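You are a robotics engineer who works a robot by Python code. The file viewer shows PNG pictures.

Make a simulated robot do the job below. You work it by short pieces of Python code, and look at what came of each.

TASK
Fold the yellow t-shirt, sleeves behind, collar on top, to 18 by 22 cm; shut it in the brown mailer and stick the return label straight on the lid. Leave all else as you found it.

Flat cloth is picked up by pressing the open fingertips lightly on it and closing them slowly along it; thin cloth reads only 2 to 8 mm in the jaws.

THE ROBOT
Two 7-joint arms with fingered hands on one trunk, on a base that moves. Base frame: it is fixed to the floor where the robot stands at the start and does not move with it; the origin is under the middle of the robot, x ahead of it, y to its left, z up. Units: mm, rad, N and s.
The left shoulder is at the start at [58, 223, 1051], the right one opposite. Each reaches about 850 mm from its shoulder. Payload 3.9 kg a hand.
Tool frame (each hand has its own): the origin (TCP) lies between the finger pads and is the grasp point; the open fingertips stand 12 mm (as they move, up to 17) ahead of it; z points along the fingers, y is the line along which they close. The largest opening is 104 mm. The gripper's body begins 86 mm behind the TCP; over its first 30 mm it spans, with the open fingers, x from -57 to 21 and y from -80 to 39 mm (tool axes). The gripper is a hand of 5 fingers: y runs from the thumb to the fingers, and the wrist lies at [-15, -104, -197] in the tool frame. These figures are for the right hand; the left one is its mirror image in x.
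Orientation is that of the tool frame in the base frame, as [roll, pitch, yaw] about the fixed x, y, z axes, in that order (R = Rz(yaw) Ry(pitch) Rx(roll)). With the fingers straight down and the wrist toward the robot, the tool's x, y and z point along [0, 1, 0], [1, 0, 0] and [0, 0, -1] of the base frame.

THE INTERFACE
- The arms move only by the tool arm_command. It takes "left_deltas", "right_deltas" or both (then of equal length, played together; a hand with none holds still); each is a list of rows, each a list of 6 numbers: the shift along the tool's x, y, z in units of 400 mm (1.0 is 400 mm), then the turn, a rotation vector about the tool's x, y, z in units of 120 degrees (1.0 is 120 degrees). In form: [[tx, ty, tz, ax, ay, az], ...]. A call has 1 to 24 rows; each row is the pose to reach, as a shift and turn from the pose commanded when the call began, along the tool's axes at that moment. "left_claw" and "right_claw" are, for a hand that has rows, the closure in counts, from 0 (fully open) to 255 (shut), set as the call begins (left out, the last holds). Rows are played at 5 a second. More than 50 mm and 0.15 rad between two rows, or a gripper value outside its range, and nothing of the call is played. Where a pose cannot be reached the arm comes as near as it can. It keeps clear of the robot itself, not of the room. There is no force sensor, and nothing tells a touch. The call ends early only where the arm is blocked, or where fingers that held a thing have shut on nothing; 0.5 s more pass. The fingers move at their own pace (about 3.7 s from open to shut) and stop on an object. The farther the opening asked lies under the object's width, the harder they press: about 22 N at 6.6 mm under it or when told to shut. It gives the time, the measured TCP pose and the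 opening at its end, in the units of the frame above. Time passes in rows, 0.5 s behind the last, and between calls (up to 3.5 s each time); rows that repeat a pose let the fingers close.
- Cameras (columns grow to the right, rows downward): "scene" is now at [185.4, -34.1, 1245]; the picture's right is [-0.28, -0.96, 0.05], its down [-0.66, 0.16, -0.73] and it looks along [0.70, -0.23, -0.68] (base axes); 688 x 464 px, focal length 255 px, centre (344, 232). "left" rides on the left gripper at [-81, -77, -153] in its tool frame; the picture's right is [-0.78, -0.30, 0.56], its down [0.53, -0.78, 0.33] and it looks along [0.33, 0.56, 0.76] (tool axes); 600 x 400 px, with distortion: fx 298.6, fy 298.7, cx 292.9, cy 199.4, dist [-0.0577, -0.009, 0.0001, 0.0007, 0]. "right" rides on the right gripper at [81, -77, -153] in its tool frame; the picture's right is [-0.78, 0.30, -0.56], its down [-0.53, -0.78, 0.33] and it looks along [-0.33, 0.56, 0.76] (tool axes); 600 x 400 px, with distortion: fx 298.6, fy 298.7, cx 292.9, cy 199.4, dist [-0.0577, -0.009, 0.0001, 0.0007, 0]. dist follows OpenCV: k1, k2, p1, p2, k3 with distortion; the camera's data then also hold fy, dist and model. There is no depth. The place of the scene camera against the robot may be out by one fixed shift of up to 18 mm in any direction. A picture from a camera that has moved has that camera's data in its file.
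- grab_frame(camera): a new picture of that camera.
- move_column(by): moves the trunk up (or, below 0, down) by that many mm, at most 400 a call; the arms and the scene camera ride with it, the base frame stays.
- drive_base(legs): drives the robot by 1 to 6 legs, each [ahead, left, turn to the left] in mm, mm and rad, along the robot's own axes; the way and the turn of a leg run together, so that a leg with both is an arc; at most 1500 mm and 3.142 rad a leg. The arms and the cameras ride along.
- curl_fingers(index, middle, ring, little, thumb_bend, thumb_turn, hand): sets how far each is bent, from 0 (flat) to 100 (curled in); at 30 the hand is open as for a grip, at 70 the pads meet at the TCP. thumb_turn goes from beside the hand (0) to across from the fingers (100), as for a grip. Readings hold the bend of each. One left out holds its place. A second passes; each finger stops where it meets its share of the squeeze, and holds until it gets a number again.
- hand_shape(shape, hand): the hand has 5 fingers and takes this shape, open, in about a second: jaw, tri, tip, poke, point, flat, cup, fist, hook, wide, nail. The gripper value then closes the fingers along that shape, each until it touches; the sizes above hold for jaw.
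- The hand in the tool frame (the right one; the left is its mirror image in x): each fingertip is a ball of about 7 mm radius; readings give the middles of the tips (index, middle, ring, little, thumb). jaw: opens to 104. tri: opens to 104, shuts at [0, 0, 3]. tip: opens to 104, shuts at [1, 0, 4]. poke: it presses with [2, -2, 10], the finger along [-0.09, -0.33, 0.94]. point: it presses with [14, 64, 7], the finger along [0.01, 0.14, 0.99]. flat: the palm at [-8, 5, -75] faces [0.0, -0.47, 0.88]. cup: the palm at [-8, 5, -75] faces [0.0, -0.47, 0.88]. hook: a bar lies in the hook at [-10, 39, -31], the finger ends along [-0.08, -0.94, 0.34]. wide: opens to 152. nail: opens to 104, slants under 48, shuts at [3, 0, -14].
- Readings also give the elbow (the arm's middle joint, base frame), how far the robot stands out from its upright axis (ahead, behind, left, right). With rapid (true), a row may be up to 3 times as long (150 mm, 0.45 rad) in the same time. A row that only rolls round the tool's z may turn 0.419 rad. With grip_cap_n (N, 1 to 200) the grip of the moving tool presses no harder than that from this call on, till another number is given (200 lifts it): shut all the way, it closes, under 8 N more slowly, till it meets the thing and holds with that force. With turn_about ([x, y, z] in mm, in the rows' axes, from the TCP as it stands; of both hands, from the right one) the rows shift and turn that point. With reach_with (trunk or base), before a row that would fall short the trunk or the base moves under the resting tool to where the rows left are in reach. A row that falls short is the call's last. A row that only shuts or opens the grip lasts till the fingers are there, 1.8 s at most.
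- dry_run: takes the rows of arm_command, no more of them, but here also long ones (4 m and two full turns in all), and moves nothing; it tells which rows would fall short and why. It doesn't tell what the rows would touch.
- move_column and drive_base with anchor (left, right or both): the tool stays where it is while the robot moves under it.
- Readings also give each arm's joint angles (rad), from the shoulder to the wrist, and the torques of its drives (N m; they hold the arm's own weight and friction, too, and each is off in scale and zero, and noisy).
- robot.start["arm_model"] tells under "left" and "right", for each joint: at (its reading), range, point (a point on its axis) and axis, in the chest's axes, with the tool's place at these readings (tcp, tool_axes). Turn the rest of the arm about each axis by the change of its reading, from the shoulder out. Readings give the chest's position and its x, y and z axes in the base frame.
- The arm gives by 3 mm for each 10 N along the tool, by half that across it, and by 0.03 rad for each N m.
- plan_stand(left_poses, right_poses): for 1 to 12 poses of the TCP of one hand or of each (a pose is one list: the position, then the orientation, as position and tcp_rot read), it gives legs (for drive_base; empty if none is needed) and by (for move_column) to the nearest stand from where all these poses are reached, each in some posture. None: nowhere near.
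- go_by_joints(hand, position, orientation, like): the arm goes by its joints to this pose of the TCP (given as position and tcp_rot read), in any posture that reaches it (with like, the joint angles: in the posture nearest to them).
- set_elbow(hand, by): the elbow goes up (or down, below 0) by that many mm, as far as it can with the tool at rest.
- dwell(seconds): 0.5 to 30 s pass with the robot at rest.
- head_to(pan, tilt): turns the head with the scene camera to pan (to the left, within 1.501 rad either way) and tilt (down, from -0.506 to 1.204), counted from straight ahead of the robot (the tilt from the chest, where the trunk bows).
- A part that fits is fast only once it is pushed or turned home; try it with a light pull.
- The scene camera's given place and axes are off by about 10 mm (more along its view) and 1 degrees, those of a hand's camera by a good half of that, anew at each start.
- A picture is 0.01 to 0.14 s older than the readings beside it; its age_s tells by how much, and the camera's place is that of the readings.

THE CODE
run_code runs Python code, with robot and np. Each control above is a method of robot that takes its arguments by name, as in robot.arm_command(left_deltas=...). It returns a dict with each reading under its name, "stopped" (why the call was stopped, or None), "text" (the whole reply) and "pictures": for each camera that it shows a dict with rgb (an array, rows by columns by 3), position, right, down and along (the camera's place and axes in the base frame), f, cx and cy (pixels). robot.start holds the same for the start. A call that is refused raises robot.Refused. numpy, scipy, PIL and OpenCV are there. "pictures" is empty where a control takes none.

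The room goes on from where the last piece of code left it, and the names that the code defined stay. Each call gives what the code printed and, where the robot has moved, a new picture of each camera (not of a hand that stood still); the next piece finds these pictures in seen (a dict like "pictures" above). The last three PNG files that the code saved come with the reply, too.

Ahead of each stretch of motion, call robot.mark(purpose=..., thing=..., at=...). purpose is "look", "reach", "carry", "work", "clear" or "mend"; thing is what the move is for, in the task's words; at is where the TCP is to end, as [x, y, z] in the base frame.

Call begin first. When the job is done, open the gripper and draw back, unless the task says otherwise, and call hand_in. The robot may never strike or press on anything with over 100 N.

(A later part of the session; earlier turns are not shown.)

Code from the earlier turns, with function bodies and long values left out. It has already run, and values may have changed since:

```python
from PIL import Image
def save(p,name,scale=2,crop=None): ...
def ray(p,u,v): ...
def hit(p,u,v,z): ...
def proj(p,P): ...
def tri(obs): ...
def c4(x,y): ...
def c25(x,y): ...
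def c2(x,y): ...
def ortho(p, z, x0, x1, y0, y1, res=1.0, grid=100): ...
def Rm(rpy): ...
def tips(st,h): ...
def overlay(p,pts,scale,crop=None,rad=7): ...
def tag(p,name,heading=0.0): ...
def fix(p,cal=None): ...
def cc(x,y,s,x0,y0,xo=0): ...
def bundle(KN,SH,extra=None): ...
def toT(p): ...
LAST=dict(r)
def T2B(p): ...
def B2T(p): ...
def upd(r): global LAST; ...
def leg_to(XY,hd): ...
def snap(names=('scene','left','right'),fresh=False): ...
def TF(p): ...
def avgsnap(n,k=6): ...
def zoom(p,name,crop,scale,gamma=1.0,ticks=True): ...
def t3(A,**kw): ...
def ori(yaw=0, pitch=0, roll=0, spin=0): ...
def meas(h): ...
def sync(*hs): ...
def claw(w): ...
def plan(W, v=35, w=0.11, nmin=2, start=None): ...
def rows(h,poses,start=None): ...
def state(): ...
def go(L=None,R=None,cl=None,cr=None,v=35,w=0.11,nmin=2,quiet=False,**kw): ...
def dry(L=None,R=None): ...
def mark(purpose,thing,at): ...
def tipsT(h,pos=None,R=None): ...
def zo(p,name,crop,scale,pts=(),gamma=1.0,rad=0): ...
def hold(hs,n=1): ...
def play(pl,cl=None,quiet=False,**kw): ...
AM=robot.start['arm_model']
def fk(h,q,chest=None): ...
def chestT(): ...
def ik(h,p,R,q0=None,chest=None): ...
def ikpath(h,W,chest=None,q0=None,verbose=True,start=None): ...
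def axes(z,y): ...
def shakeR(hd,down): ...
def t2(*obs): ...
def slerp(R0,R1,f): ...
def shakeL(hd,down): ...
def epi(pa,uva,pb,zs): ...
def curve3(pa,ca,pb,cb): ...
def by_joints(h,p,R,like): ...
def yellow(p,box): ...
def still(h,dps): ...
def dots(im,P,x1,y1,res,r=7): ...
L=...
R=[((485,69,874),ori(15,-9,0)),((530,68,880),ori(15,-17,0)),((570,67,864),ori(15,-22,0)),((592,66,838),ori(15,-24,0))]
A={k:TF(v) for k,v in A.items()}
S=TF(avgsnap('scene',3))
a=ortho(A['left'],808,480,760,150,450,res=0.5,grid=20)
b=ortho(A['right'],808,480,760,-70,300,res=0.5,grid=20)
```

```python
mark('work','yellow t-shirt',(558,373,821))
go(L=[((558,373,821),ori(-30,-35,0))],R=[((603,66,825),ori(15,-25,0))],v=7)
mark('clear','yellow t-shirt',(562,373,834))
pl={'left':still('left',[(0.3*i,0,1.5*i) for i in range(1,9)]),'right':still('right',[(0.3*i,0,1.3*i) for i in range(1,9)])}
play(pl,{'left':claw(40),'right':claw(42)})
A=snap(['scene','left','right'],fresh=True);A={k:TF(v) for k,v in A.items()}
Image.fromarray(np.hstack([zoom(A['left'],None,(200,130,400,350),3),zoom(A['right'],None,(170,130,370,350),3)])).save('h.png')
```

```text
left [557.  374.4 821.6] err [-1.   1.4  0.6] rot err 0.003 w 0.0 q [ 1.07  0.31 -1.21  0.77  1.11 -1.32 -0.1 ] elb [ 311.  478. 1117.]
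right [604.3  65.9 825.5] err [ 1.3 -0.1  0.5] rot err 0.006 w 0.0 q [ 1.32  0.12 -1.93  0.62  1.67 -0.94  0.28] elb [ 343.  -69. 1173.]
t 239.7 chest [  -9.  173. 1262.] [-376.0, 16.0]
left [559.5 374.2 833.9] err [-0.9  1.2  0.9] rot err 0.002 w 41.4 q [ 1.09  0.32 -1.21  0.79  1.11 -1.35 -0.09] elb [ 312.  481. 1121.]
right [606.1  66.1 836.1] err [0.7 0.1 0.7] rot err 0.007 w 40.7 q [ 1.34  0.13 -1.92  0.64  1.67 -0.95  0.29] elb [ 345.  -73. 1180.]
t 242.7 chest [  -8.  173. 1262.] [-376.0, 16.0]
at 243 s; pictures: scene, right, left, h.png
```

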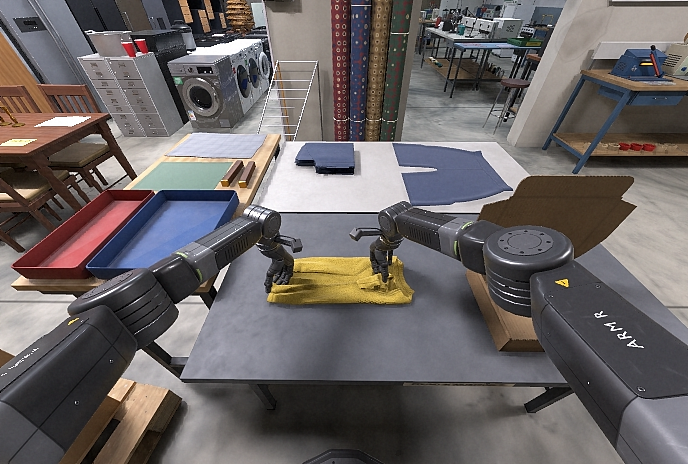

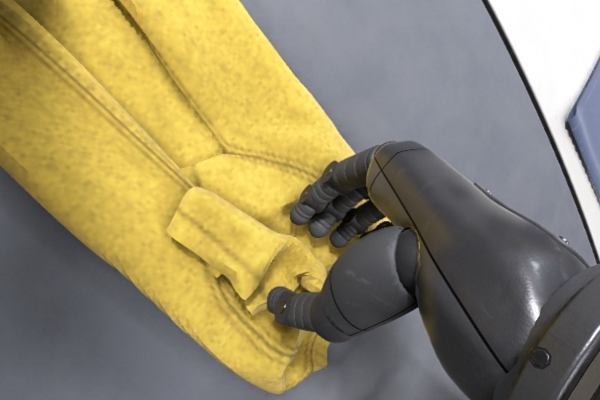

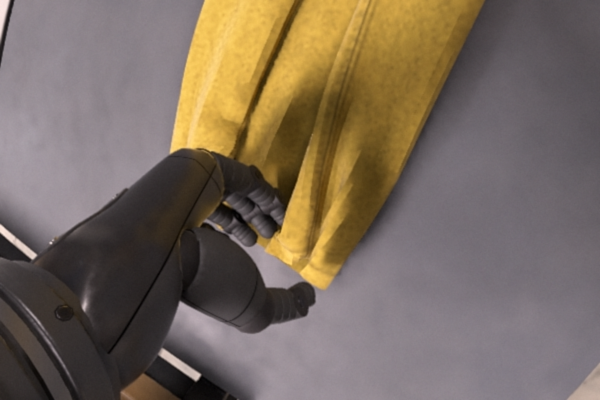

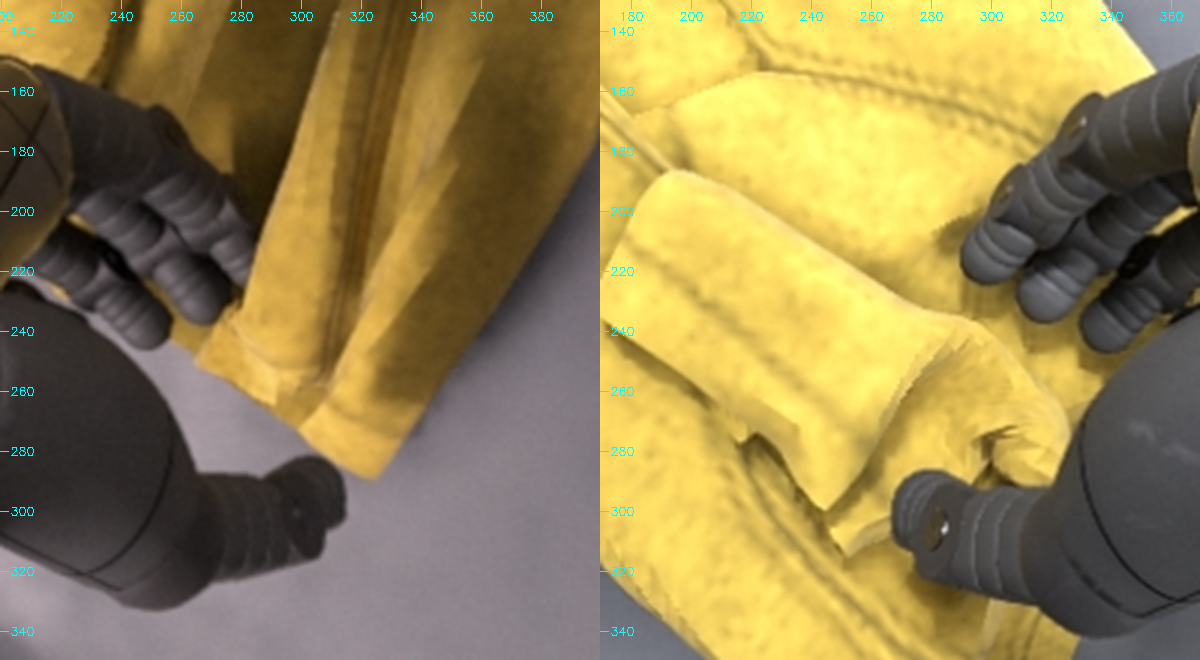

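```python
print(tipsT('left').round(1));print(tipsT('right').round(1))
S=TF(avgsnap('scene',3))
a=ortho(A['left'],806,480,760,150,450,res=0.5,grid=20)
b=ortho(A['right'],808,480,760,-70,300,res=0.5,grid=20)
Image.fromarray(np.hstack([a,b])).save('o.png')
print({k:v for k,v in LAST.items() if 'stand' in k})
print(AM['left']['range'],AM['right']['range'])
for name,(xl,xr) in {'opt1':(495,362),'opt2':(362,495)}.items():
  for yw in (90,70):
    print(name,yw)
    ikpath('left',[((400,374,830),None),((xl,380,870),ori(-yw,5,0)),((xl,380,811),ori(-yw,3,0)),((xl,190,990),ori(-yw,-10,0)),((xl,5,835),ori(-yw,-25,0))])
    ikpath('right',[((420,66,830),None),((xr,380,870),ori(yw,0,0)),((xr,380,811),ori(yw,0,0)),((xr,190,990),ori(yw,20,0)),((xr,5,835),ori(yw,45,0))])
```

```text
[[574.1 359.2 815.4]
 [582.  373.5 815.3]
 [592.8 387.2 818.6]
 [607.4 395.1 826.6]
 [538.1 386.8 846.7]]
[[628.8  79.1 820.2]
 [632.2  62.  821.5]
 [638.   46.4 823.7]
 [650.   33.5 833.5]
 [579.7  58.6 846.5]]
{'stands out': [670.0, 310.0, 380.0, 320.0]}
[[-1.15192, 2.96706], [-0.40143, 2.56563], [-2.56563, 2.56563], [0.03491, 2.51327], [-2.86234, 2.86234], [-2.00713, 2.00713], [-3.00197, 3.00197]] [[-1.15192, 2.96706], [-0.40143, 2.56563], [-2.56563, 2.56563], [0.03491, 2.51327], [-2.86234, 2.86234], [-2.00713, 2.00713], [-3.00197, 3.00197]]
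opt1 90
left [400. 374. 830.] err 0.0 q [ 1.03  0.74 -1.49  1.66  1.12 -1.3   0.44] margin 0.71 j6 elb [ 250.  603. 1131.] wr [433. 372. 996.]
left [495. 380. 870.] err 0.0 q [ 0.88  0.74 -1.05  1.26  1.81 -1.19 -1.34] margin 0.82 j6 elb [ 230.  607. 1107.] wr [ 510.  464. 1016.]
left [495. 380. 811.] err 0.0 q [ 0.81  0.66 -1.04  1.13  1.75 -1.15 -1.44] margin 0.85 j6 elb [ 232.  584. 1083.] wr [510. 459. 960.]
left [495. 190. 990.] err 0.0 q [ 1.29  0.38 -1.33  1.42  1.55 -1.27 -0.6 ] margin 0.74 j6 elb [ 330.  502. 1180.] wr [ 510.  234. 1153.]
left [495.   5. 835.] err 18.9 q [ 1.16 -0.37 -1.57  0.52  1.38 -1.08 -0.69] margin 0.03 j2 elb [ 303.  260. 1143.] wr [ 494.   23. 1008.]
right [420.  66. 830.] err 0.0 q [ 1.12  0.58 -1.64  1.69  0.97 -1.19  0.97] margin 0.82 j6 elb [ 285. -213. 1138.] wr [424.  52. 999.]
right [362. 380. 870.] err 0.0 q [ 1.03 -0.03 -1.53  1.37  1.15 -0.88 -0.22] margin 0.37 j2 elb [ 309.  -19. 1093.] wr [ 377.  309. 1023.]
right [362. 380. 811.] err 0.0 q [ 0.92 -0.06 -1.54  1.22  1.14 -0.8  -0.34] margin 0.34 j2 elb [ 289.   -9. 1065.] wr [377. 309. 964.]
right [362. 190. 990.] err 0.0 q [ 0.9   0.69 -1.17  2.    1.56 -0.82 -0.57] margin 0.52 j4 elb [ 241. -244. 1105.] wr [ 377.   70. 1110.]
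right [362.   5. 835.] err 0.0 q [ 0.15  0.59 -0.32  1.3   2.09 -1.44 -1.81] margin 0.57 j6 elb [  89. -226.  993.] wr [ 377. -154.  893.]
opt1 70
left [400. 374. 830.] err 0.0 q [ 1.03  0.74 -1.49  1.66  1.12 -1.3   0.44] margin 0.71 j6 elb [ 250.  603. 1131.] wr [433. 372. 996.]
left [495. 380. 870.] err 0.0 q [ 0.83  0.86 -1.09  1.47  1.7  -0.89 -0.94] margin 1.04 j4 elb [ 202.  634. 1114.] wr [ 480.  464. 1016.]
left [495. 380. 811.] err 0.0 q [ 0.75  0.77 -1.09  1.34  1.66 -0.86 -1.03] margin 1.15 j6 elb [ 205.  613. 1088.] wr [482. 460. 960.]
left [495. 190. 990.] err 0.0 q [ 1.25  0.42 -1.3   1.54  1.35 -1.23 -0.17] margin 0.78 j6 elb [ 323.  513. 1170.] wr [ 494.  236. 1153.]
left [495.   5. 835.] err 14.7 q [ 1.16 -0.37 -1.57  0.52  1.3  -1.06 -0.31] margin 0.03 j2 elb [ 303.  260. 1142.] wr [ 497.   24. 1007.]
right [420.  66. 830.] err 0.0 q [ 1.12  0.58 -1.64  1.69  0.97 -1.19  0.97] margin 0.82 j6 elb [ 285. -213. 1138.] wr [424.  52. 999.]
right [362. 380. 870.] err 0.0 q [ 1.01 -0.02 -1.56  1.49  0.79 -0.93  0.37] margin 0.39 j2 elb [ 306.  -24. 1087.] wr [ 352.  308. 1023.]
right [362. 380. 811.] err 0.0 q [ 0.88 -0.04 -1.56  1.35  0.72 -0.83  0.27] margin 0.37 j2 elb [ 281.  -17. 1054.] wr [352. 308. 964.]
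right [362. 190. 990.] err 0.0 q [ 0.92  0.76 -1.29  2.19  0.94 -0.7   0.18] margin 0.32 j4 elb [ 233. -260. 1115.] wr [ 335.   73. 1110.]
right [362.   5. 835.] err 0.0 q [ 0.72  1.06 -1.67  1.55  0.34  0.79  0.46] margin 0.90 j3 elb [ 145. -325. 1127.] wr [ 322. -149.  893.]
opt2 90
left [400. 374. 830.] err 0.0 q [ 1.03  0.74 -1.49  1.66  1.12 -1.3   0.44] margin 0.71 j6 elb [ 250.  603. 1131.] wr [433. 372. 996.]
left [362. 380. 870.] err 0.0 q [ 0.72  1.09 -1.16  1.83  1.8  -0.91 -1.17] margin 0.68 j4 elb [ 146.  679. 1141.] wr [ 377.  464. 1016.]
left [362. 380. 811.] err 0.0 q [ 0.64  1.   -1.17  1.71  1.73 -0.87 -1.23] margin 0.80 j4 elb [ 150.  663. 1112.] wr [377. 459. 960.]
left [362. 190. 990.] err 0.0 q [ 1.21  0.54 -1.34  1.98  1.38 -1.26 -0.19] margin 0.53 j4 elb [ 303.  550. 1162.] wr [ 377.  234. 1153.]
left [362.   5. 835.] err 0.0 q [ 1.05 -0.22 -1.58  1.12  1.1  -1.24 -0.2 ] margin 0.18 j2 elb [ 303.  307. 1104.] wr [ 377.    5. 1004.]
right [420.  66. 830.] err 0.0 q [ 1.12  0.58 -1.64  1.69  0.97 -1.19  0.97] margin 0.82 j6 elb [ 285. -213. 1138.] wr [424.  52. 999.]
right [495. 380. 870.] err 0.1 q [ 1.16 -0.26 -1.49  0.63  1.68 -0.88 -0.88] margin 0.14 j2 elb [ 316.   54. 1139.] wr [ 510.  309. 1023.]
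right [495. 380. 811.] err 3.9 q [ 1.08 -0.37 -1.56  0.35  1.85 -0.81 -1.13] margin 0.03 j2 elb [ 293.   89. 1122.] wr [506. 306. 965.]
right [495. 190. 990.] err 0.0 q [ 1.03  0.48 -1.1   1.44  1.82 -1.   -0.95] margin 0.88 j2 elb [ 290. -183. 1115.] wr [ 510.   70. 1110.]
right [495.   5. 835.] err 0.0 q [ 0.73  0.38 -0.54  0.47  2.08 -1.63 -2.03] margin 0.38 j6 elb [ 247. -161. 1044.] wr [ 510. -154.  893.]
opt2 70
left [400. 374. 830.] err 0.0 q [ 1.03  0.74 -1.49  1.66  1.12 -1.3   0.44] margin 0.71 j6 elb [ 250.  603. 1131.] wr [433. 372. 996.]
left [362. 380. 870.] err 0.0 q [ 0.76  1.19 -1.3   1.98  1.57 -0.6  -0.71] margin 0.54 j4 elb [ 129.  695. 1164.] wr [ 347.  464. 1016.]
left [362. 380. 811.] err 0.0 q [ 0.68  1.1  -1.33  1.84  1.51 -0.55 -0.75] margin 0.67 j4 elb [ 138.  680. 1134.] wr [349. 460. 960.]
left [362. 190. 990.] err 0.0 q [ 1.2   0.56 -1.36  2.07  1.19 -1.27  0.24] margin 0.44 j4 elb [ 300.  555. 1162.] wr [ 361.  236. 1153.]
left [362.   5. 835.] err 0.0 q [ 1.04 -0.2  -1.58  1.16  1.02 -1.25  0.18] margin 0.20 j2 elb [ 303.  313. 1102.] wr [ 376.   10. 1004.]
right [420.  66. 830.] err 0.0 q [ 1.12  0.58 -1.64  1.69  0.97 -1.19  0.97] margin 0.82 j6 elb [ 285. -213. 1138.] wr [424.  52. 999.]
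right [495. 380. 870.] err 0.0 q [ 1.13 -0.16 -1.51  0.91  1.26 -0.76 -0.19] margin 0.24 j2 elb [ 320.   22. 1126.] wr [ 485.  308. 1023.]
right [495. 380. 811.] err 0.1 q [ 1.04 -0.23 -1.54  0.7   1.34 -0.66 -0.37] margin 0.17 j2 elb [ 301.   47. 1104.] wr [485. 308. 964.]
right [495. 190. 990.] err 0.0 q [ 1.06  0.6  -1.25  1.7   1.44 -0.67 -0.34] margin 0.82 j4 elb [ 277. -218. 1130.] wr [ 468.   73. 1110.]
right [495.   5. 835.] err 0.0 q [ 0.33  0.42 -0.2   1.05  1.96 -1.25 -1.76] margin 0.76 j6 elb [ 146. -178.  984.] wr [ 455. -149.  893.]
at 243 s; pictures: o.png
```

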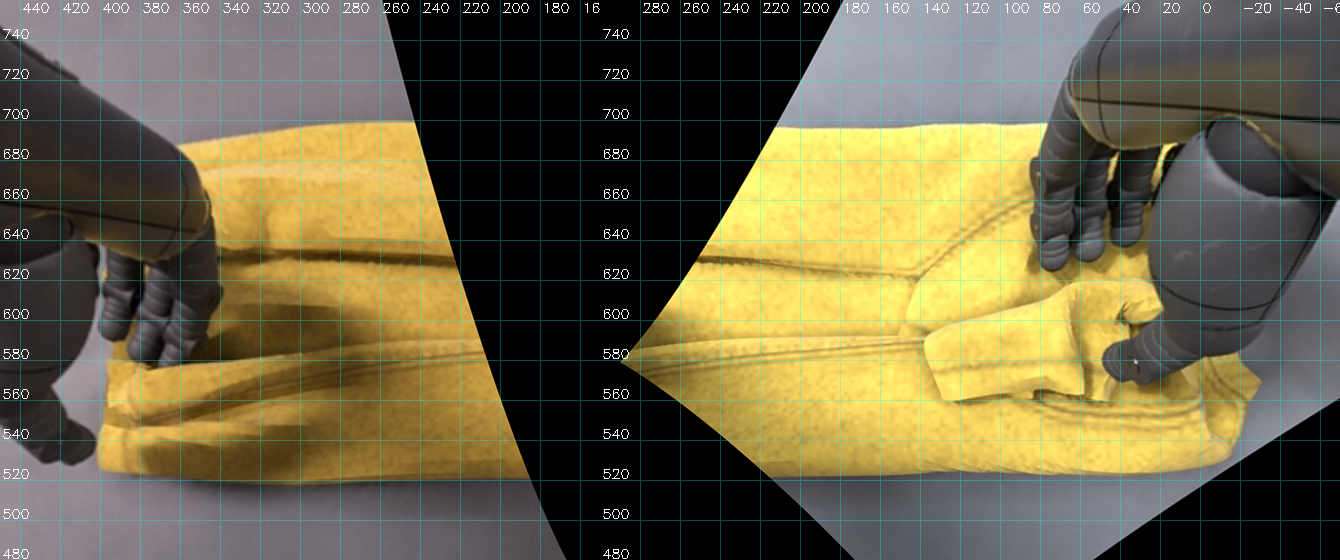

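```python
S0=S
mark('reach','yellow t-shirt',(586,368,824))
go(L=[((578,370,833),None),((586,368,824),None)],R=[((606,66,832),None),((606,66,824),None)],v=[10,6])
mark('work','yellow t-shirt',(404,408,824))
go(L=[((546,377,824),None)],R=[((566,75,824),None)],v=14)
A=snap(['scene','left','right'],fresh=True);A={k:TF(v) for k,v in A.items()}
S=A['scene']
Image.fromarray(np.vstack([ortho(S0,803,450,750,-100,500,res=0.7,grid=50),ortho(S,803,450,750,-100,500,res=0.7,grid=50)])).save('o.png')
```

```text
left [586.4 368.4 826.5] err [0.4 0.4 2.5] rot err 0.004 w 39.2 q [ 1.15  0.14 -1.18  0.41  1.12 -1.27 -0.28] elb [ 329.  422. 1136.]
right [607.1  65.7 825.8] err [ 1.1 -0.3  1.8] rot err 0.007 w 41.4 q [ 1.31  0.1  -1.91  0.58  1.67 -0.94  0.25] elb [ 343.  -65. 1170.]
t 244.2 chest [ -10.  173. 1262.] [-376.0, 16.0]
left [547.7 377.  827.6] err [1.7 0.  3.6] rot err 0.010 w 41.4 q [ 1.07  0.37 -1.24  0.88  1.12 -1.33 -0.04] elb [ 305.  496. 1117.]
right [567.8  74.8 826.5] err [ 1.8 -0.2  2.5] rot err 0.010 w 41.4 q [ 1.39  0.22 -2.04  0.94  1.6  -0.87  0.53] elb [ 345. -104. 1196.]
t 245.7 chest [  -9.  173. 1262.] [-376.0, 16.0]
at 246 s; pictures: scene, right, left, o.png
```

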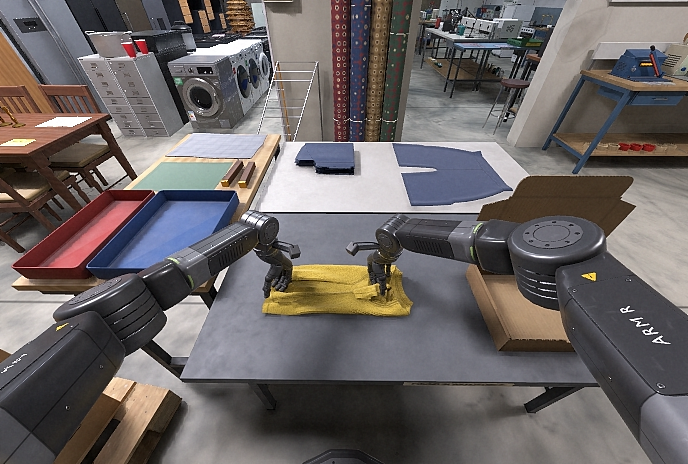

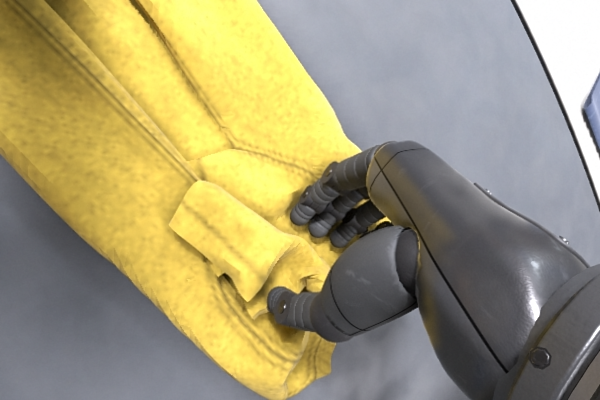

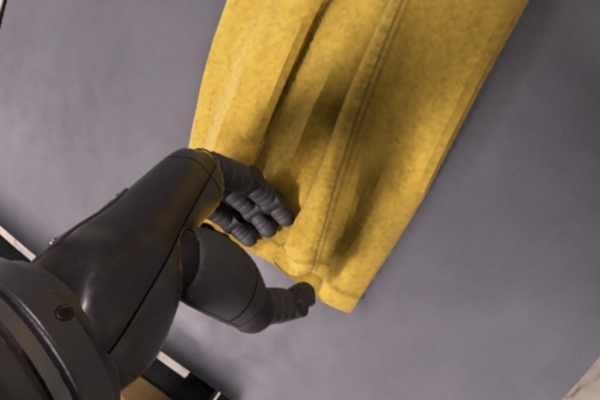

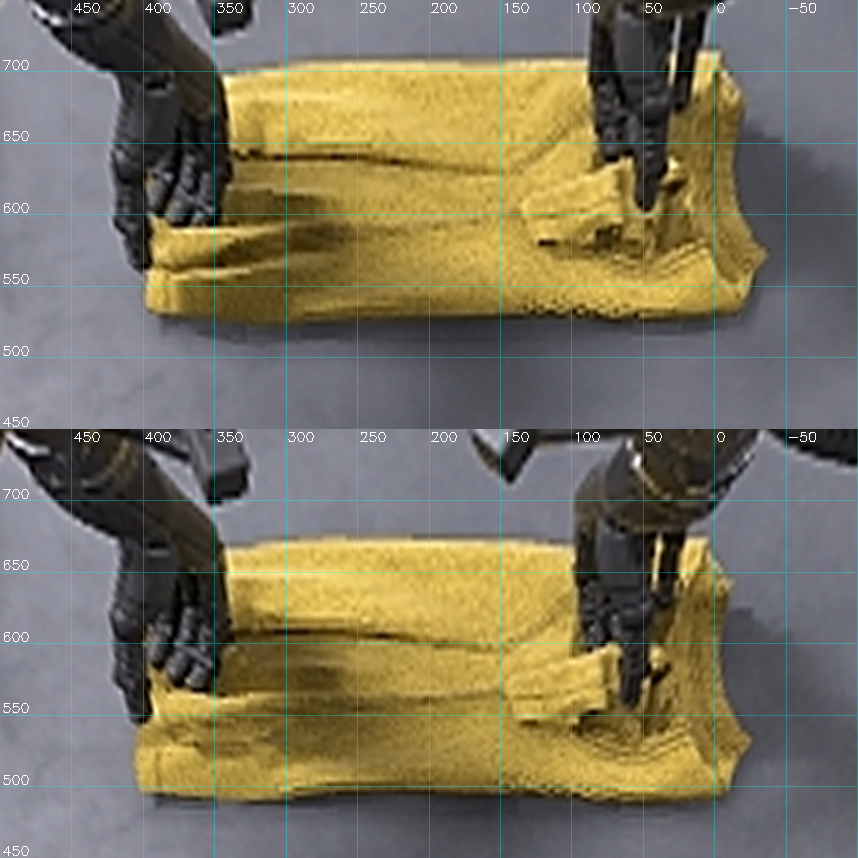

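```python
go(L=[((400,411,824.5),None)],R=[((420,104,824.5),None)],v=20)
A=snap(['scene','left','right'],fresh=True);A={k:TF(v) for k,v in A.items()}
S=A['scene']
Image.fromarray(ortho(S,803,300,600,-50,520,res=0.55,grid=50)).save('o.png')
```

```text
left [401.6 412.  827.4] err [1.6 1.  2.9] rot err 0.008 w 40.0 q [ 0.85  0.79 -1.23  1.66  1.04 -1.38  0.3 ] elb [ 214.  616. 1107.]
right [420.9 103.4 826.2] err [ 0.9 -0.6  1.7] rot err 0.008 w 41.4 q [ 1.5   0.35 -2.18  1.64  1.18 -0.86  1.24] elb [ 340. -148. 1229.]
t 247.9 chest [ -11.  174. 1263.] [-376.0, 16.0]
at 248 s; pictures: scene, right, left, o.png
```

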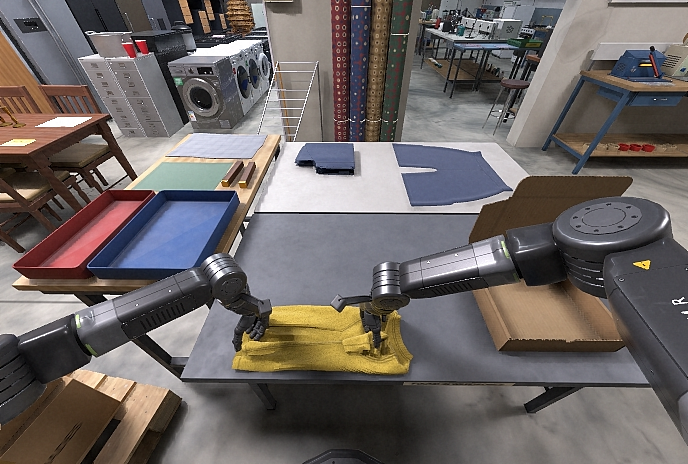

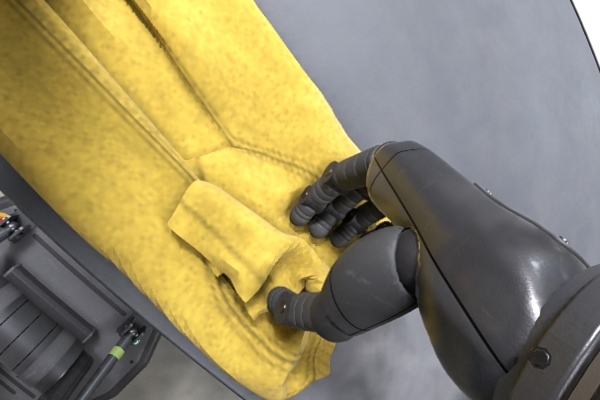

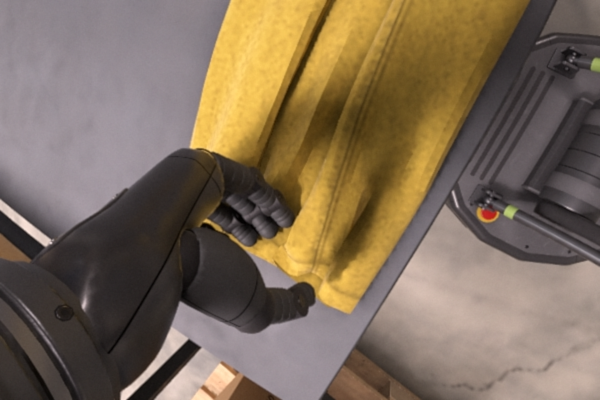

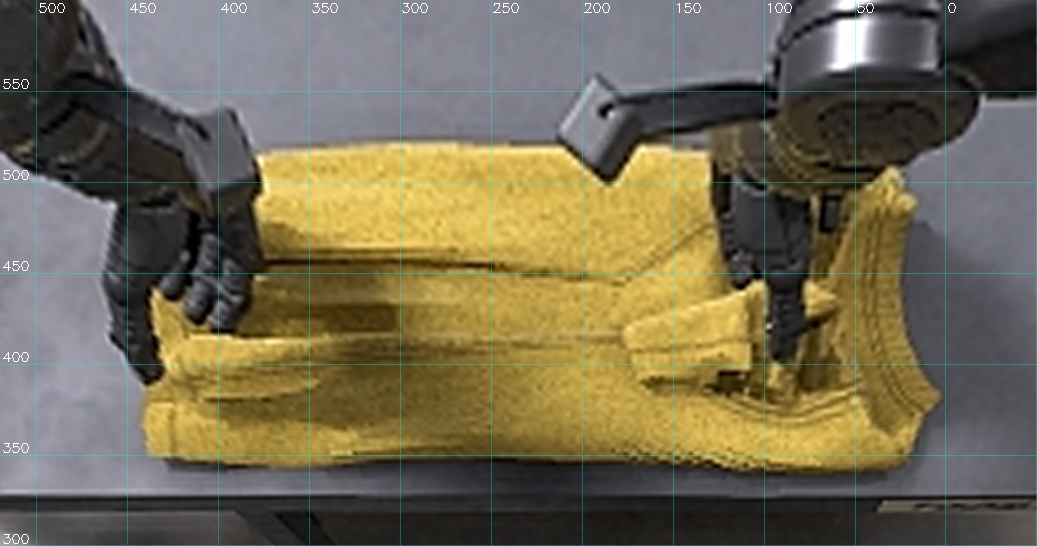

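```python
L=[((404,412,855),ori(-32,-30,0)),((470,425,930),ori(-60,-10,0)),((490,425,975),ori(-85,3,0))]
R=[((420,106,858),ori(18,-22,0)),((385,260,950),ori(55,-8,0)),((362,410,975),ori(82,2,0))]
ql=ikpath('left',L);qr=ikpath('right',R)
r=dry(L=L,R=R)
```

```text
left [404. 412. 855.] err 0.0 q [ 0.94  0.87 -1.31  1.76  1.1  -1.3   0.32] margin 0.71 j6 elb [ 213.  636. 1133.] wr [ 425.  417. 1023.]
left [470. 425. 930.] err 0.0 q [ 1.01  0.99 -1.18  1.69  1.46 -1.09 -0.45] margin 0.82 j4 elb [ 198.  661. 1164.] wr [ 461.  470. 1093.]
left [490. 425. 975.] err 0.0 q [ 1.02  0.93 -1.03  1.45  1.86 -1.28 -1.13] margin 0.72 j6 elb [ 212.  649. 1160.] wr [ 498.  505. 1124.]
right [420. 106. 858.] err 0.0 q [ 1.29  0.5  -1.8   1.74  1.01 -1.13  1.09] margin 0.77 j3 elb [ 312. -188. 1177.] wr [ 416.   89. 1027.]
right [385. 260. 950.] err 0.0 q [ 1.29  0.26 -1.59  1.83  0.97 -1.14  0.69] margin 0.66 j2 elb [ 336. -113. 1173.] wr [ 369.  211. 1112.]
right [362. 410. 975.] err 0.0 q [ 1.26 -0.07 -1.53  1.49  1.16 -0.93  0.16] margin 0.33 j2 elb [ 337.   -4. 1165.] wr [ 366.  332. 1126.]
every row is in reach
left fingertips at the last pose, as now bent (base frame): [[318.0, 541.0, 974.0], [334.0, 549.0, 974.0], [349.0, 555.0, 978.0], [363.0, 560.0, 990.0], [300.0, 595.0, 972.0]]
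right fingertips at the last pose, as now bent (base frame): [[186.0, 534.0, 973.0], [202.0, 538.0, 973.0], [219.0, 542.0, 977.0], [233.0, 547.0, 989.0], [204.0, 480.0, 972.0]]
at 248 s; pictures: scene
```

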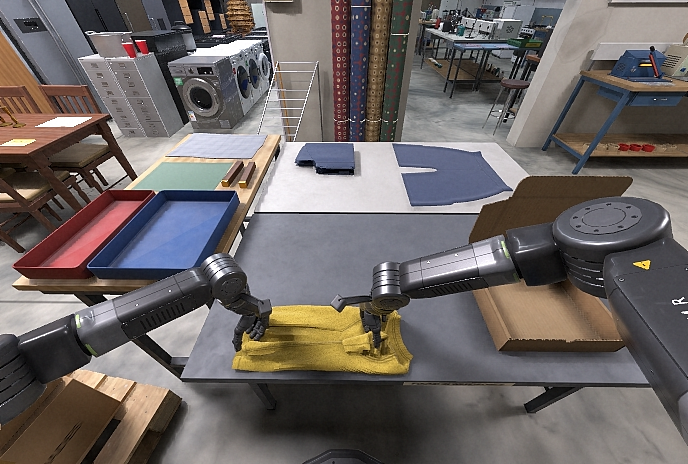

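```python
mark('reach','yellow t-shirt',(490,425,875))
go(L=L,R=R,cl=claw(36),cr=claw(36),v=[15,40,40],w=0.13)
r=upd(robot.move_column(by=-100));sync();state()
A=snap(['scene','left','right'],fresh=True);A={k:TF(v) for k,v in A.items()}
S=A['scene']
a=ortho(A['left'],805,320,560,300,500,res=0.4,grid=20)
b=ortho(A['right'],805,320,560,300,500,res=0.4,grid=20)
Image.fromarray(np.hstack([a,b])).save('o.png')
```

```text
STOPPED: stopped in row 4 (right hand): the held thing left the tool; the commanded pose is now the measured one
NOTE ['stopped in row 4 (right hand): the held thing left the tool; the commanded pose is now the measured one']
halted at chunk 0
left [406.  414.4 861.9] err [ -84.   -10.6 -113.1] rot err 1.040 w 34.8 q [ 0.88  0.88 -1.22  1.79  1.08 -1.33  0.26] elb [ 203.  638. 1126.]
right [418.7 109.3 865.6] err [  56.7 -300.7 -109.4] rot err 1.125 w 35.5 q [ 1.6   0.39 -2.18  1.77  1.14 -0.85  1.24] elb [ 338. -160. 1259.]
t 249.3 chest [ -10.  174. 1262.] [-376.0, 15.0]
Traceback (most recent call last):
  File "code100", line 2, in <module>
    go(L=L,R=R,cl=claw(36),cr=claw(36),v=[15,40,40],w=0.13)
    ~~^^^^^^^^^^^^^^^^^^^^^^^^^^^^^^^^^^^^^^^^^^^^^^^^^^^^^
  File "code14", line 72, in go
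    return play(plan(W,v,w,nmin),c,quiet,**kw)
  File "code18", line 14, in play
    print('halted at chunk',i);state();raise RuntimeError('halt')
                                       ^^^^^^^^^^^^^^^^^^^^^^^^^^
RuntimeError: halt
at 249 s; pictures: scene, right, left
```

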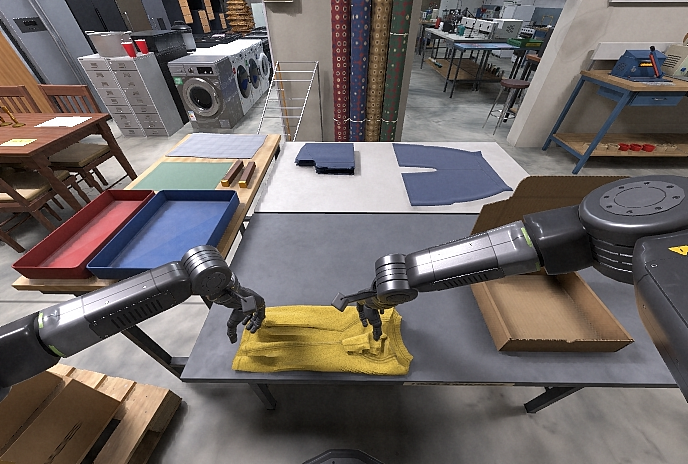

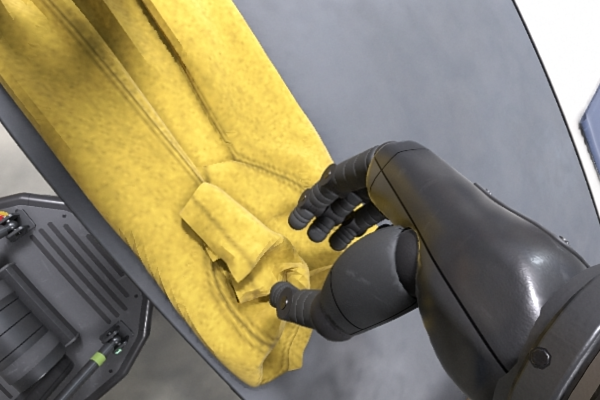

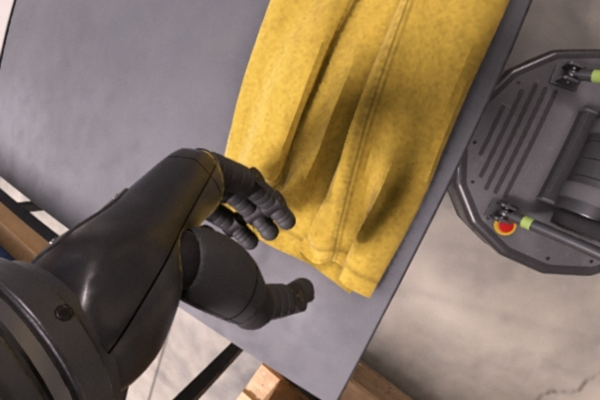

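```python
sync()
go(L=L[1:],R=R[1:],v=40,w=0.13)
r=upd(robot.move_column(by=-100));sync();state()
A=snap(['scene','left','right'],fresh=True);A={k:TF(v) for k,v in A.items()}
S=A['scene']
a=ortho(A['left'],805,320,560,300,500,res=0.4,grid=20)
b=ortho(A['right'],805,320,560,300,500,res=0.4,grid=20)
Image.fromarray(np.hstack([a,b])).save('o.png')
```

```text
left [490.2 424.2 975. ] err [ 0.2 -0.8 -0. ] rot err 0.003 w 34.8 q [ 0.98  0.92 -0.97  1.47  1.83 -1.3  -1.12] elb [ 211.  646. 1156.]
right [362.3 409.7 974.7] err [ 0.3 -0.3 -0.3] rot err 0.003 w 35.5 q [ 1.46 -0.08 -1.75  1.5   1.31 -0.73  0.26] elb [ 351.   -3. 1225.]
t 252.3 chest [ -10.  176. 1264.] [-376.0, 15.0]
left [489.6 423.8 876.2] err [0. 0. 0.] rot err 0.000 w 34.8 q [ 0.79  0.81 -0.56  1.54  1.62 -1.5  -1.06] elb [ 212.  626. 1000.]
right [362.  408.8 875.3] err [0. 0. 0.] rot err 0.000 w 35.5 q [ 1.16 -0.08 -1.39  1.55  1.02 -1.09  0.13] elb [ 336.   -3. 1021.]
t 254.2 chest [   3.  175. 1161.] [-276.0, 115.0]
at 254 s; pictures: scene, right, left, o.png
```

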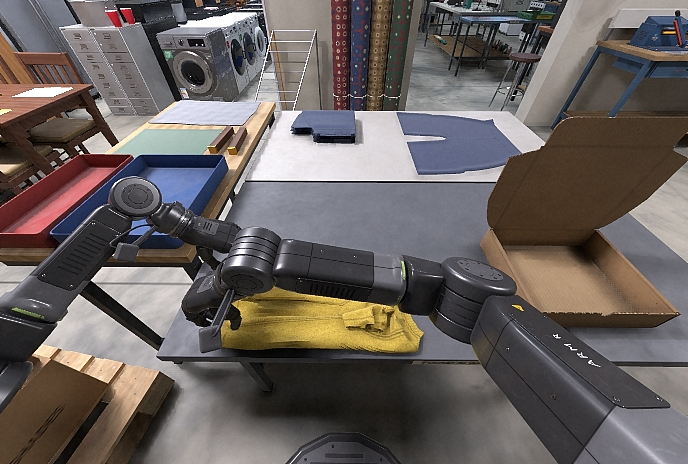

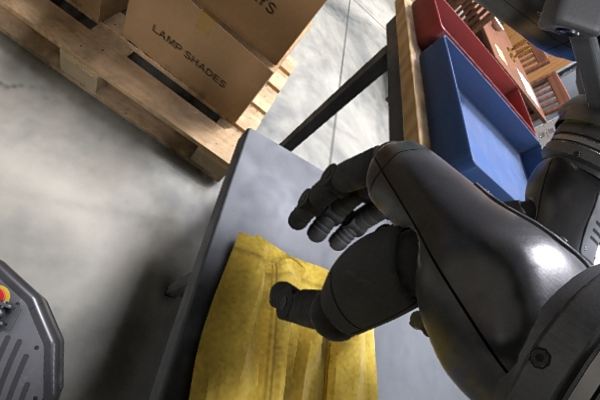

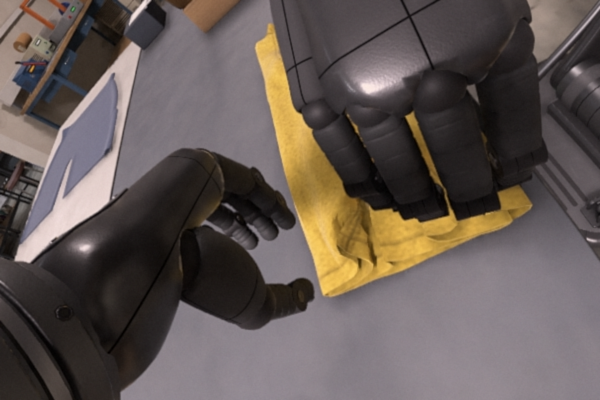

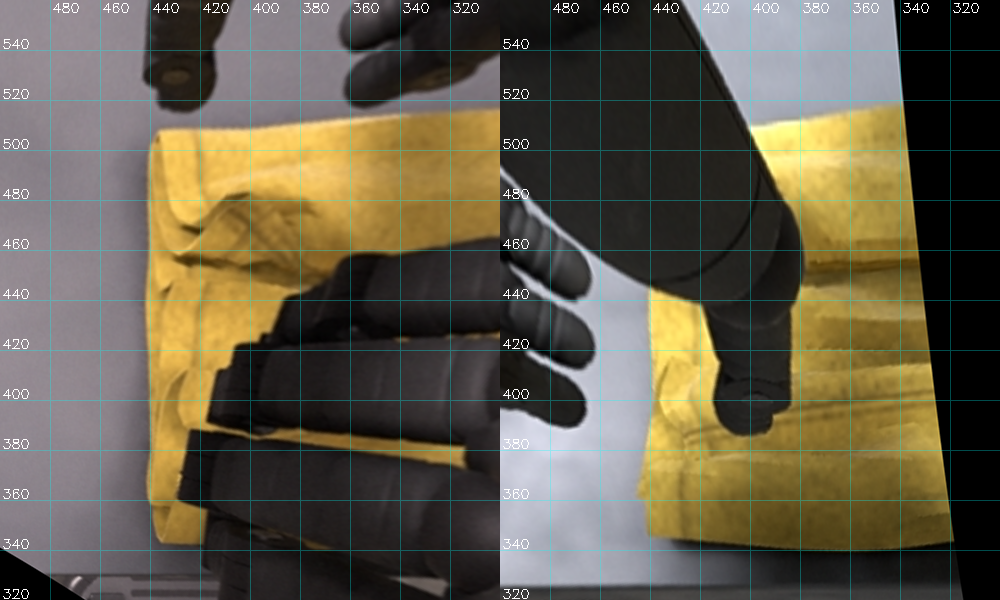

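```python
arc=[(402,835,0),(385,880,.12),(340,925,.3),(270,948,.5),(200,945,.68),(140,915,.85),(100,870,.95),(85,842,1)]
def foldW(dy=0):
    L=[((492,y+dy,z),ori(-85+5*f,3-28*f,0)) for y,z,f in arc]
    R=[((364,y+dy+1,z),ori(82-7*f,2+40*f,0)) for y,z,f in arc]
    return L,R
L,R=foldW()
L0=[((492,406,835),ori(-85,2,0)),((492,406,811.5),None)];R0=[((364,408,835),ori(82,2,0)),((364,408,811.5),None)]
ikpath('left',L0+L+[((492,55,825),None)]);ikpath('right',R0+R+[((364,55,825),None)])
r=robot.dry_run(left_deltas=rows('left',[(np.array(p,float),Rr if Rr is not None else L0[0][1]) for p,Rr in L0+L]),right_deltas=rows('right',[(np.array(p,float),Rr if Rr is not None else R0[0][1]) for p,Rr in R0+R]));print(r['text'])
print(tipsT('left',(492,406,811.5),ori(-85,2,0)).round(),tipsT('right',(364,408,811.5),ori(82,2,0)).round())
```

```text
left [492. 406. 835.] err 0.0 q [ 0.84  0.83 -0.78  1.5   1.65 -1.34 -1.08] margin 0.67 j6 elb [ 217.  630. 1005.] wr [500. 484. 986.]
left [492. 406. 812.] err 0.0 q [ 0.85  0.83 -0.86  1.46  1.68 -1.27 -1.13] margin 0.74 j6 elb [ 216.  632. 1007.] wr [500. 484. 962.]
left [492. 402. 835.] err 0.0 q [ 0.9   0.86 -0.9   1.5   1.73 -1.26 -1.1 ] margin 0.74 j6 elb [ 219.  638. 1020.] wr [500. 482. 984.]
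left [492. 385. 880.] err 0.0 q [ 1.06  0.88 -1.    1.58  1.72 -1.29 -0.93] margin 0.72 j6 elb [ 235.  640. 1049.] wr [ 500.  456. 1034.]
left [492. 340. 925.] err 0.0 q [ 1.27  0.8  -1.16  1.65  1.69 -1.31 -0.7 ] margin 0.70 j6 elb [ 270.  622. 1084.] wr [ 500.  398. 1084.]
left [492. 270. 948.] err 0.0 q [ 1.46  0.62 -1.34  1.63  1.65 -1.31 -0.47] margin 0.70 j6 elb [ 316.  575. 1120.] wr [ 502.  312. 1112.]
left [492. 200. 945.] err 0.0 q [ 1.56  0.4  -1.48  1.53  1.63 -1.29 -0.32] margin 0.71 j6 elb [ 350.  510. 1143.] wr [ 503.  228. 1112.]
left [492. 140. 915.] err 0.0 q [ 1.57  0.19 -1.57  1.36  1.59 -1.28 -0.25] margin 0.59 j2 elb [ 366.  440. 1142.] wr [ 505.  154. 1084.]
left [492. 100. 870.] err 0.0 q [ 1.49  0.03 -1.6   1.19  1.52 -1.27 -0.25] margin 0.43 j2 elb [ 367.  388. 1117.] wr [ 506.  106. 1039.]
left [492.  85. 842.] err 0.0 q [ 1.43 -0.05 -1.6   1.08  1.47 -1.27 -0.27] margin 0.35 j2 elb [ 362.  364. 1098.] wr [ 507.   87. 1011.]
left [492.  55. 825.] err 0.0 q [ 1.39 -0.16 -1.58  0.94  1.43 -1.26 -0.3 ] margin 0.25 j2 elb [ 353.  328. 1085.] wr [507.  57. 994.]
right [364. 408. 835.] err 0.0 q [ 1.17 -0.06 -1.5   1.5   1.03 -0.95  0.13] margin 0.34 j2 elb [ 335.   -6. 1019.] wr [368. 330. 986.]
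right [364. 408. 812.] err 0.0 q [ 1.14 -0.07 -1.53  1.47  1.02 -0.91  0.11] margin 0.34 j2 elb [ 330.   -6. 1011.] wr [368. 330. 962.]
right [364. 403. 835.] err 0.0 q [ 1.19 -0.05 -1.52  1.52  1.05 -0.93  0.15] margin 0.35 j2 elb [ 338.  -11. 1025.] wr [368. 325. 986.]
right [364. 386. 880.] err 0.0 q [ 1.23  0.05 -1.48  1.68  1.04 -0.92  0.21] margin 0.45 j2 elb [ 346.  -44. 1039.] wr [ 365.  296. 1024.]
right [364. 341. 925.] err 0.0 q [ 1.22  0.24 -1.39  1.91  1.03 -0.89  0.25] margin 0.61 j4 elb [ 340. -107. 1039.] wr [ 360.  234. 1057.]
right [364. 271. 948.] err 0.0 q [ 1.15  0.52 -1.31  2.12  1.07 -0.77  0.19] margin 0.40 j4 elb [ 305. -194. 1034.] wr [ 354.  147. 1063.]
right [364. 201. 945.] err 0.0 q [ 1.04  0.81 -1.26  2.22  1.23 -0.54 -0.05] margin 0.29 j4 elb [ 244. -272. 1036.] wr [ 348.   64. 1044.]
right [364. 141. 915.] err 0.0 q [ 0.7   0.99 -1.04  2.19  1.71 -0.42 -0.71] margin 0.32 j4 elb [ 167. -312. 1014.] wr [343.  -6. 997.]
right [364. 101. 870.] err 0.0 q [ 0.23  0.91 -0.6   2.07  1.96 -0.62 -1.18] margin 0.44 j4 elb [  95. -299.  958.] wr [340. -51. 942.]
right [364.  86. 842.] err 0.0 q [ 0.05  0.76 -0.38  1.98  1.94 -0.79 -1.3 ] margin 0.53 j4 elb [  59. -268.  919.] wr [338. -68. 908.]
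right [364.  55. 825.] err 0.0 q [-0.05  0.66 -0.2   1.91  1.93 -0.98 -1.37] margin 0.61 j4 elb [  36. -246.  900.] wr [338. -99. 891.]
every row is in reach
left fingertips at the last pose, as now bent (base frame): [[437.0, 229.0, 826.0], [451.0, 237.0, 826.0], [467.0, 244.0, 830.0], [483.0, 246.0, 840.0], [419.0, 271.0, 849.0]]
right fingertips at the last pose, as now bent (base frame): [[304.0, 228.0, 855.0], [321.0, 229.0, 855.0], [338.0, 229.0, 859.0], [353.0, 224.0, 869.0], [313.0, 190.0, 822.0]]
[[488. 380. 809.]
 [505. 382. 808.]
 [521. 384. 813.]
 [536. 383. 824.]
 [490. 432. 808.]] [[362. 434. 809.]
 [378. 432. 808.]
 [395. 430. 812.]
 [411. 429. 824.]
 [361. 382. 808.]]
at 254 s; pictures: scene
```

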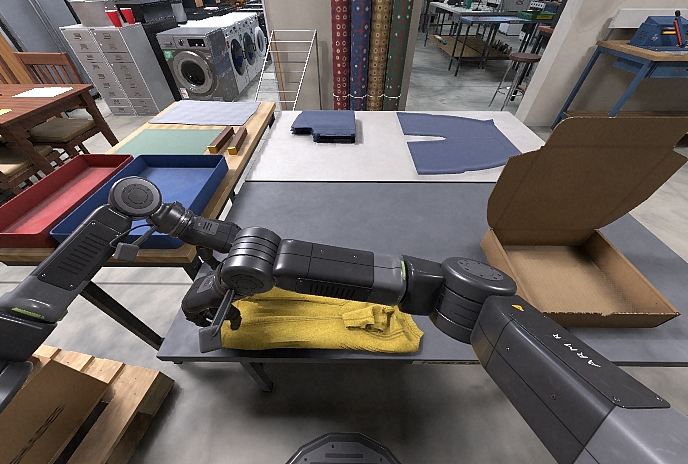

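```python
mark('reach','yellow t-shirt',(490,407,811.5))
go(L=[((490,407,832),ori(-85,2,0)),((490,407,811.5),None)],R=[((363,409,832),ori(82,2,0)),((363,409,811.5),None)],v=[22,10])
A=snap(['scene','left','right'],fresh=True);A={k:TF(v) for k,v in A.items()}
Image.fromarray(np.hstack([zoom(A['left'],None,(200,150,400,350),3),zoom(A['right'],None,(200,150,400,350),3)])).save('h.png')
```

```text
left [489.9 407.1 815.6] err [-0.1  0.1  4.1] rot err 0.008 w 35.1 q [ 0.73  0.75 -0.62  1.48  1.54 -1.41 -1.12] elb [209. 611. 978.]
right [363.  410.  815.4] err [-0.   1.   3.9] rot err 0.002 w 35.1 q [ 1.17 -0.08 -1.56  1.46  1.03 -0.89  0.13] elb [ 334.   -5. 1019.]
t 255.8 chest [   2.  174. 1162.] [-276.0, 115.0]
at 256 s; pictures: scene, right, left, h.png
```

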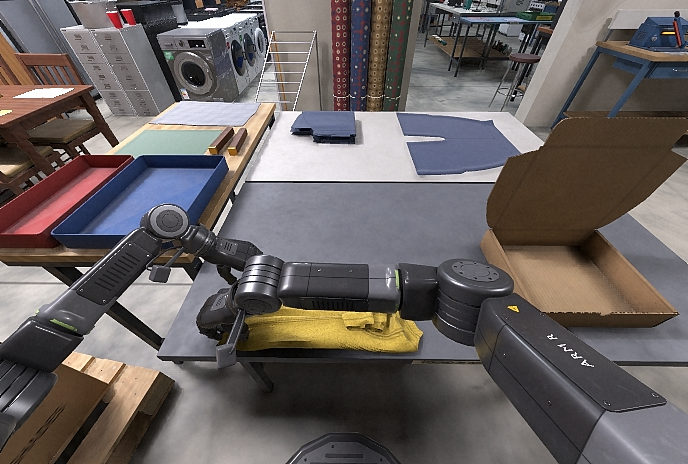

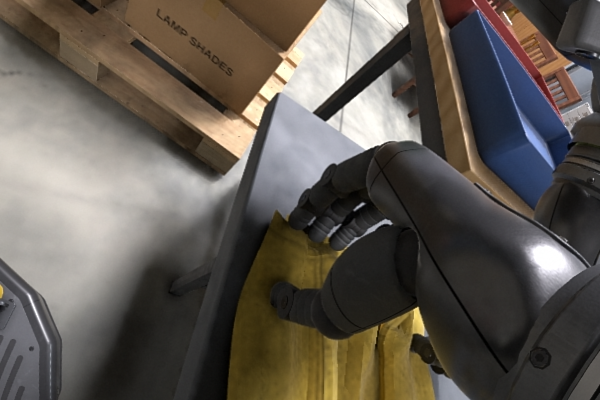

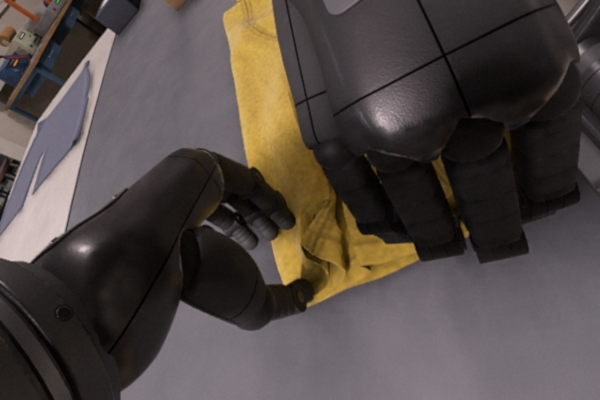

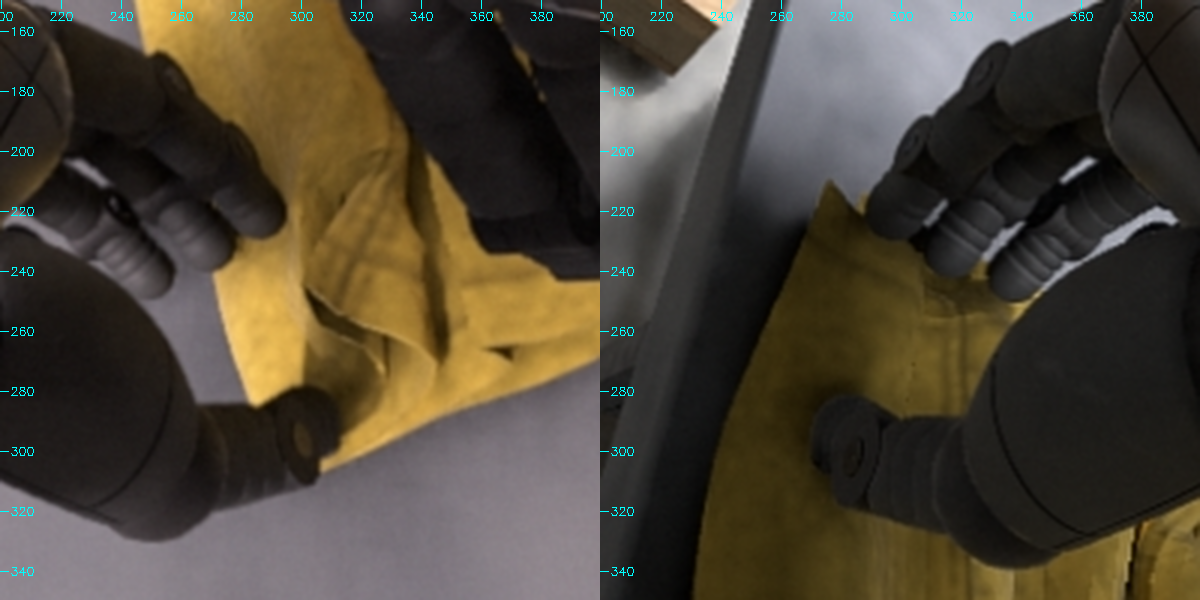

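```python
play(hold(['left','right'],2),{'left':255,'right':255})
mark('work','yellow t-shirt',(490,85,842))
go(L=[((490,405,832),None),((490,396,862),ori(-85,1,0))],R=[((363,406,832),None),((363,397,862),ori(82,5,0))],v=[10,16])
A=snap(['scene','left','right'],fresh=True);A={k:TF(v) for k,v in A.items()}
Image.fromarray(np.hstack([zoom(A['left'],None,(220,150,460,350),2.5,gamma=0.7),zoom(A['right'],None,(180,150,420,350),2.5,gamma=0.7)])).save('h.png')
```

```text
left [489.2 406.6 815.2] err [-0.8 -0.4  3.7] rot err 0.003 w 0.0 q [ 0.72  0.75 -0.62  1.48  1.54 -1.41 -1.12] elb [209. 611. 978.]
right [363.3 410.7 815.6] err [0.3 1.7 4.1] rot err 0.005 w 0.0 q [ 1.17 -0.08 -1.56  1.46  1.03 -0.89  0.13] elb [ 334.   -5. 1019.]
t 258.3 chest [   2.  175. 1162.] [-276.0, 115.0]
left [489.6 395.9 861. ] err [-0.4 -0.1 -1. ] rot err 0.006 w 0.0 q [ 0.8   0.76 -0.61  1.56  1.55 -1.48 -1.  ] elb [221. 613. 991.]
right [363.1 397.7 861.2] err [ 0.1  0.7 -0.8] rot err 0.004 w 0.0 q [ 1.21 -0.   -1.49  1.6   1.04 -0.93  0.18] elb [ 342.  -28. 1031.]
t 260.3 chest [   3.  175. 1162.] [-276.0, 115.0]
at 260 s; pictures: scene, right, left, h.png
```

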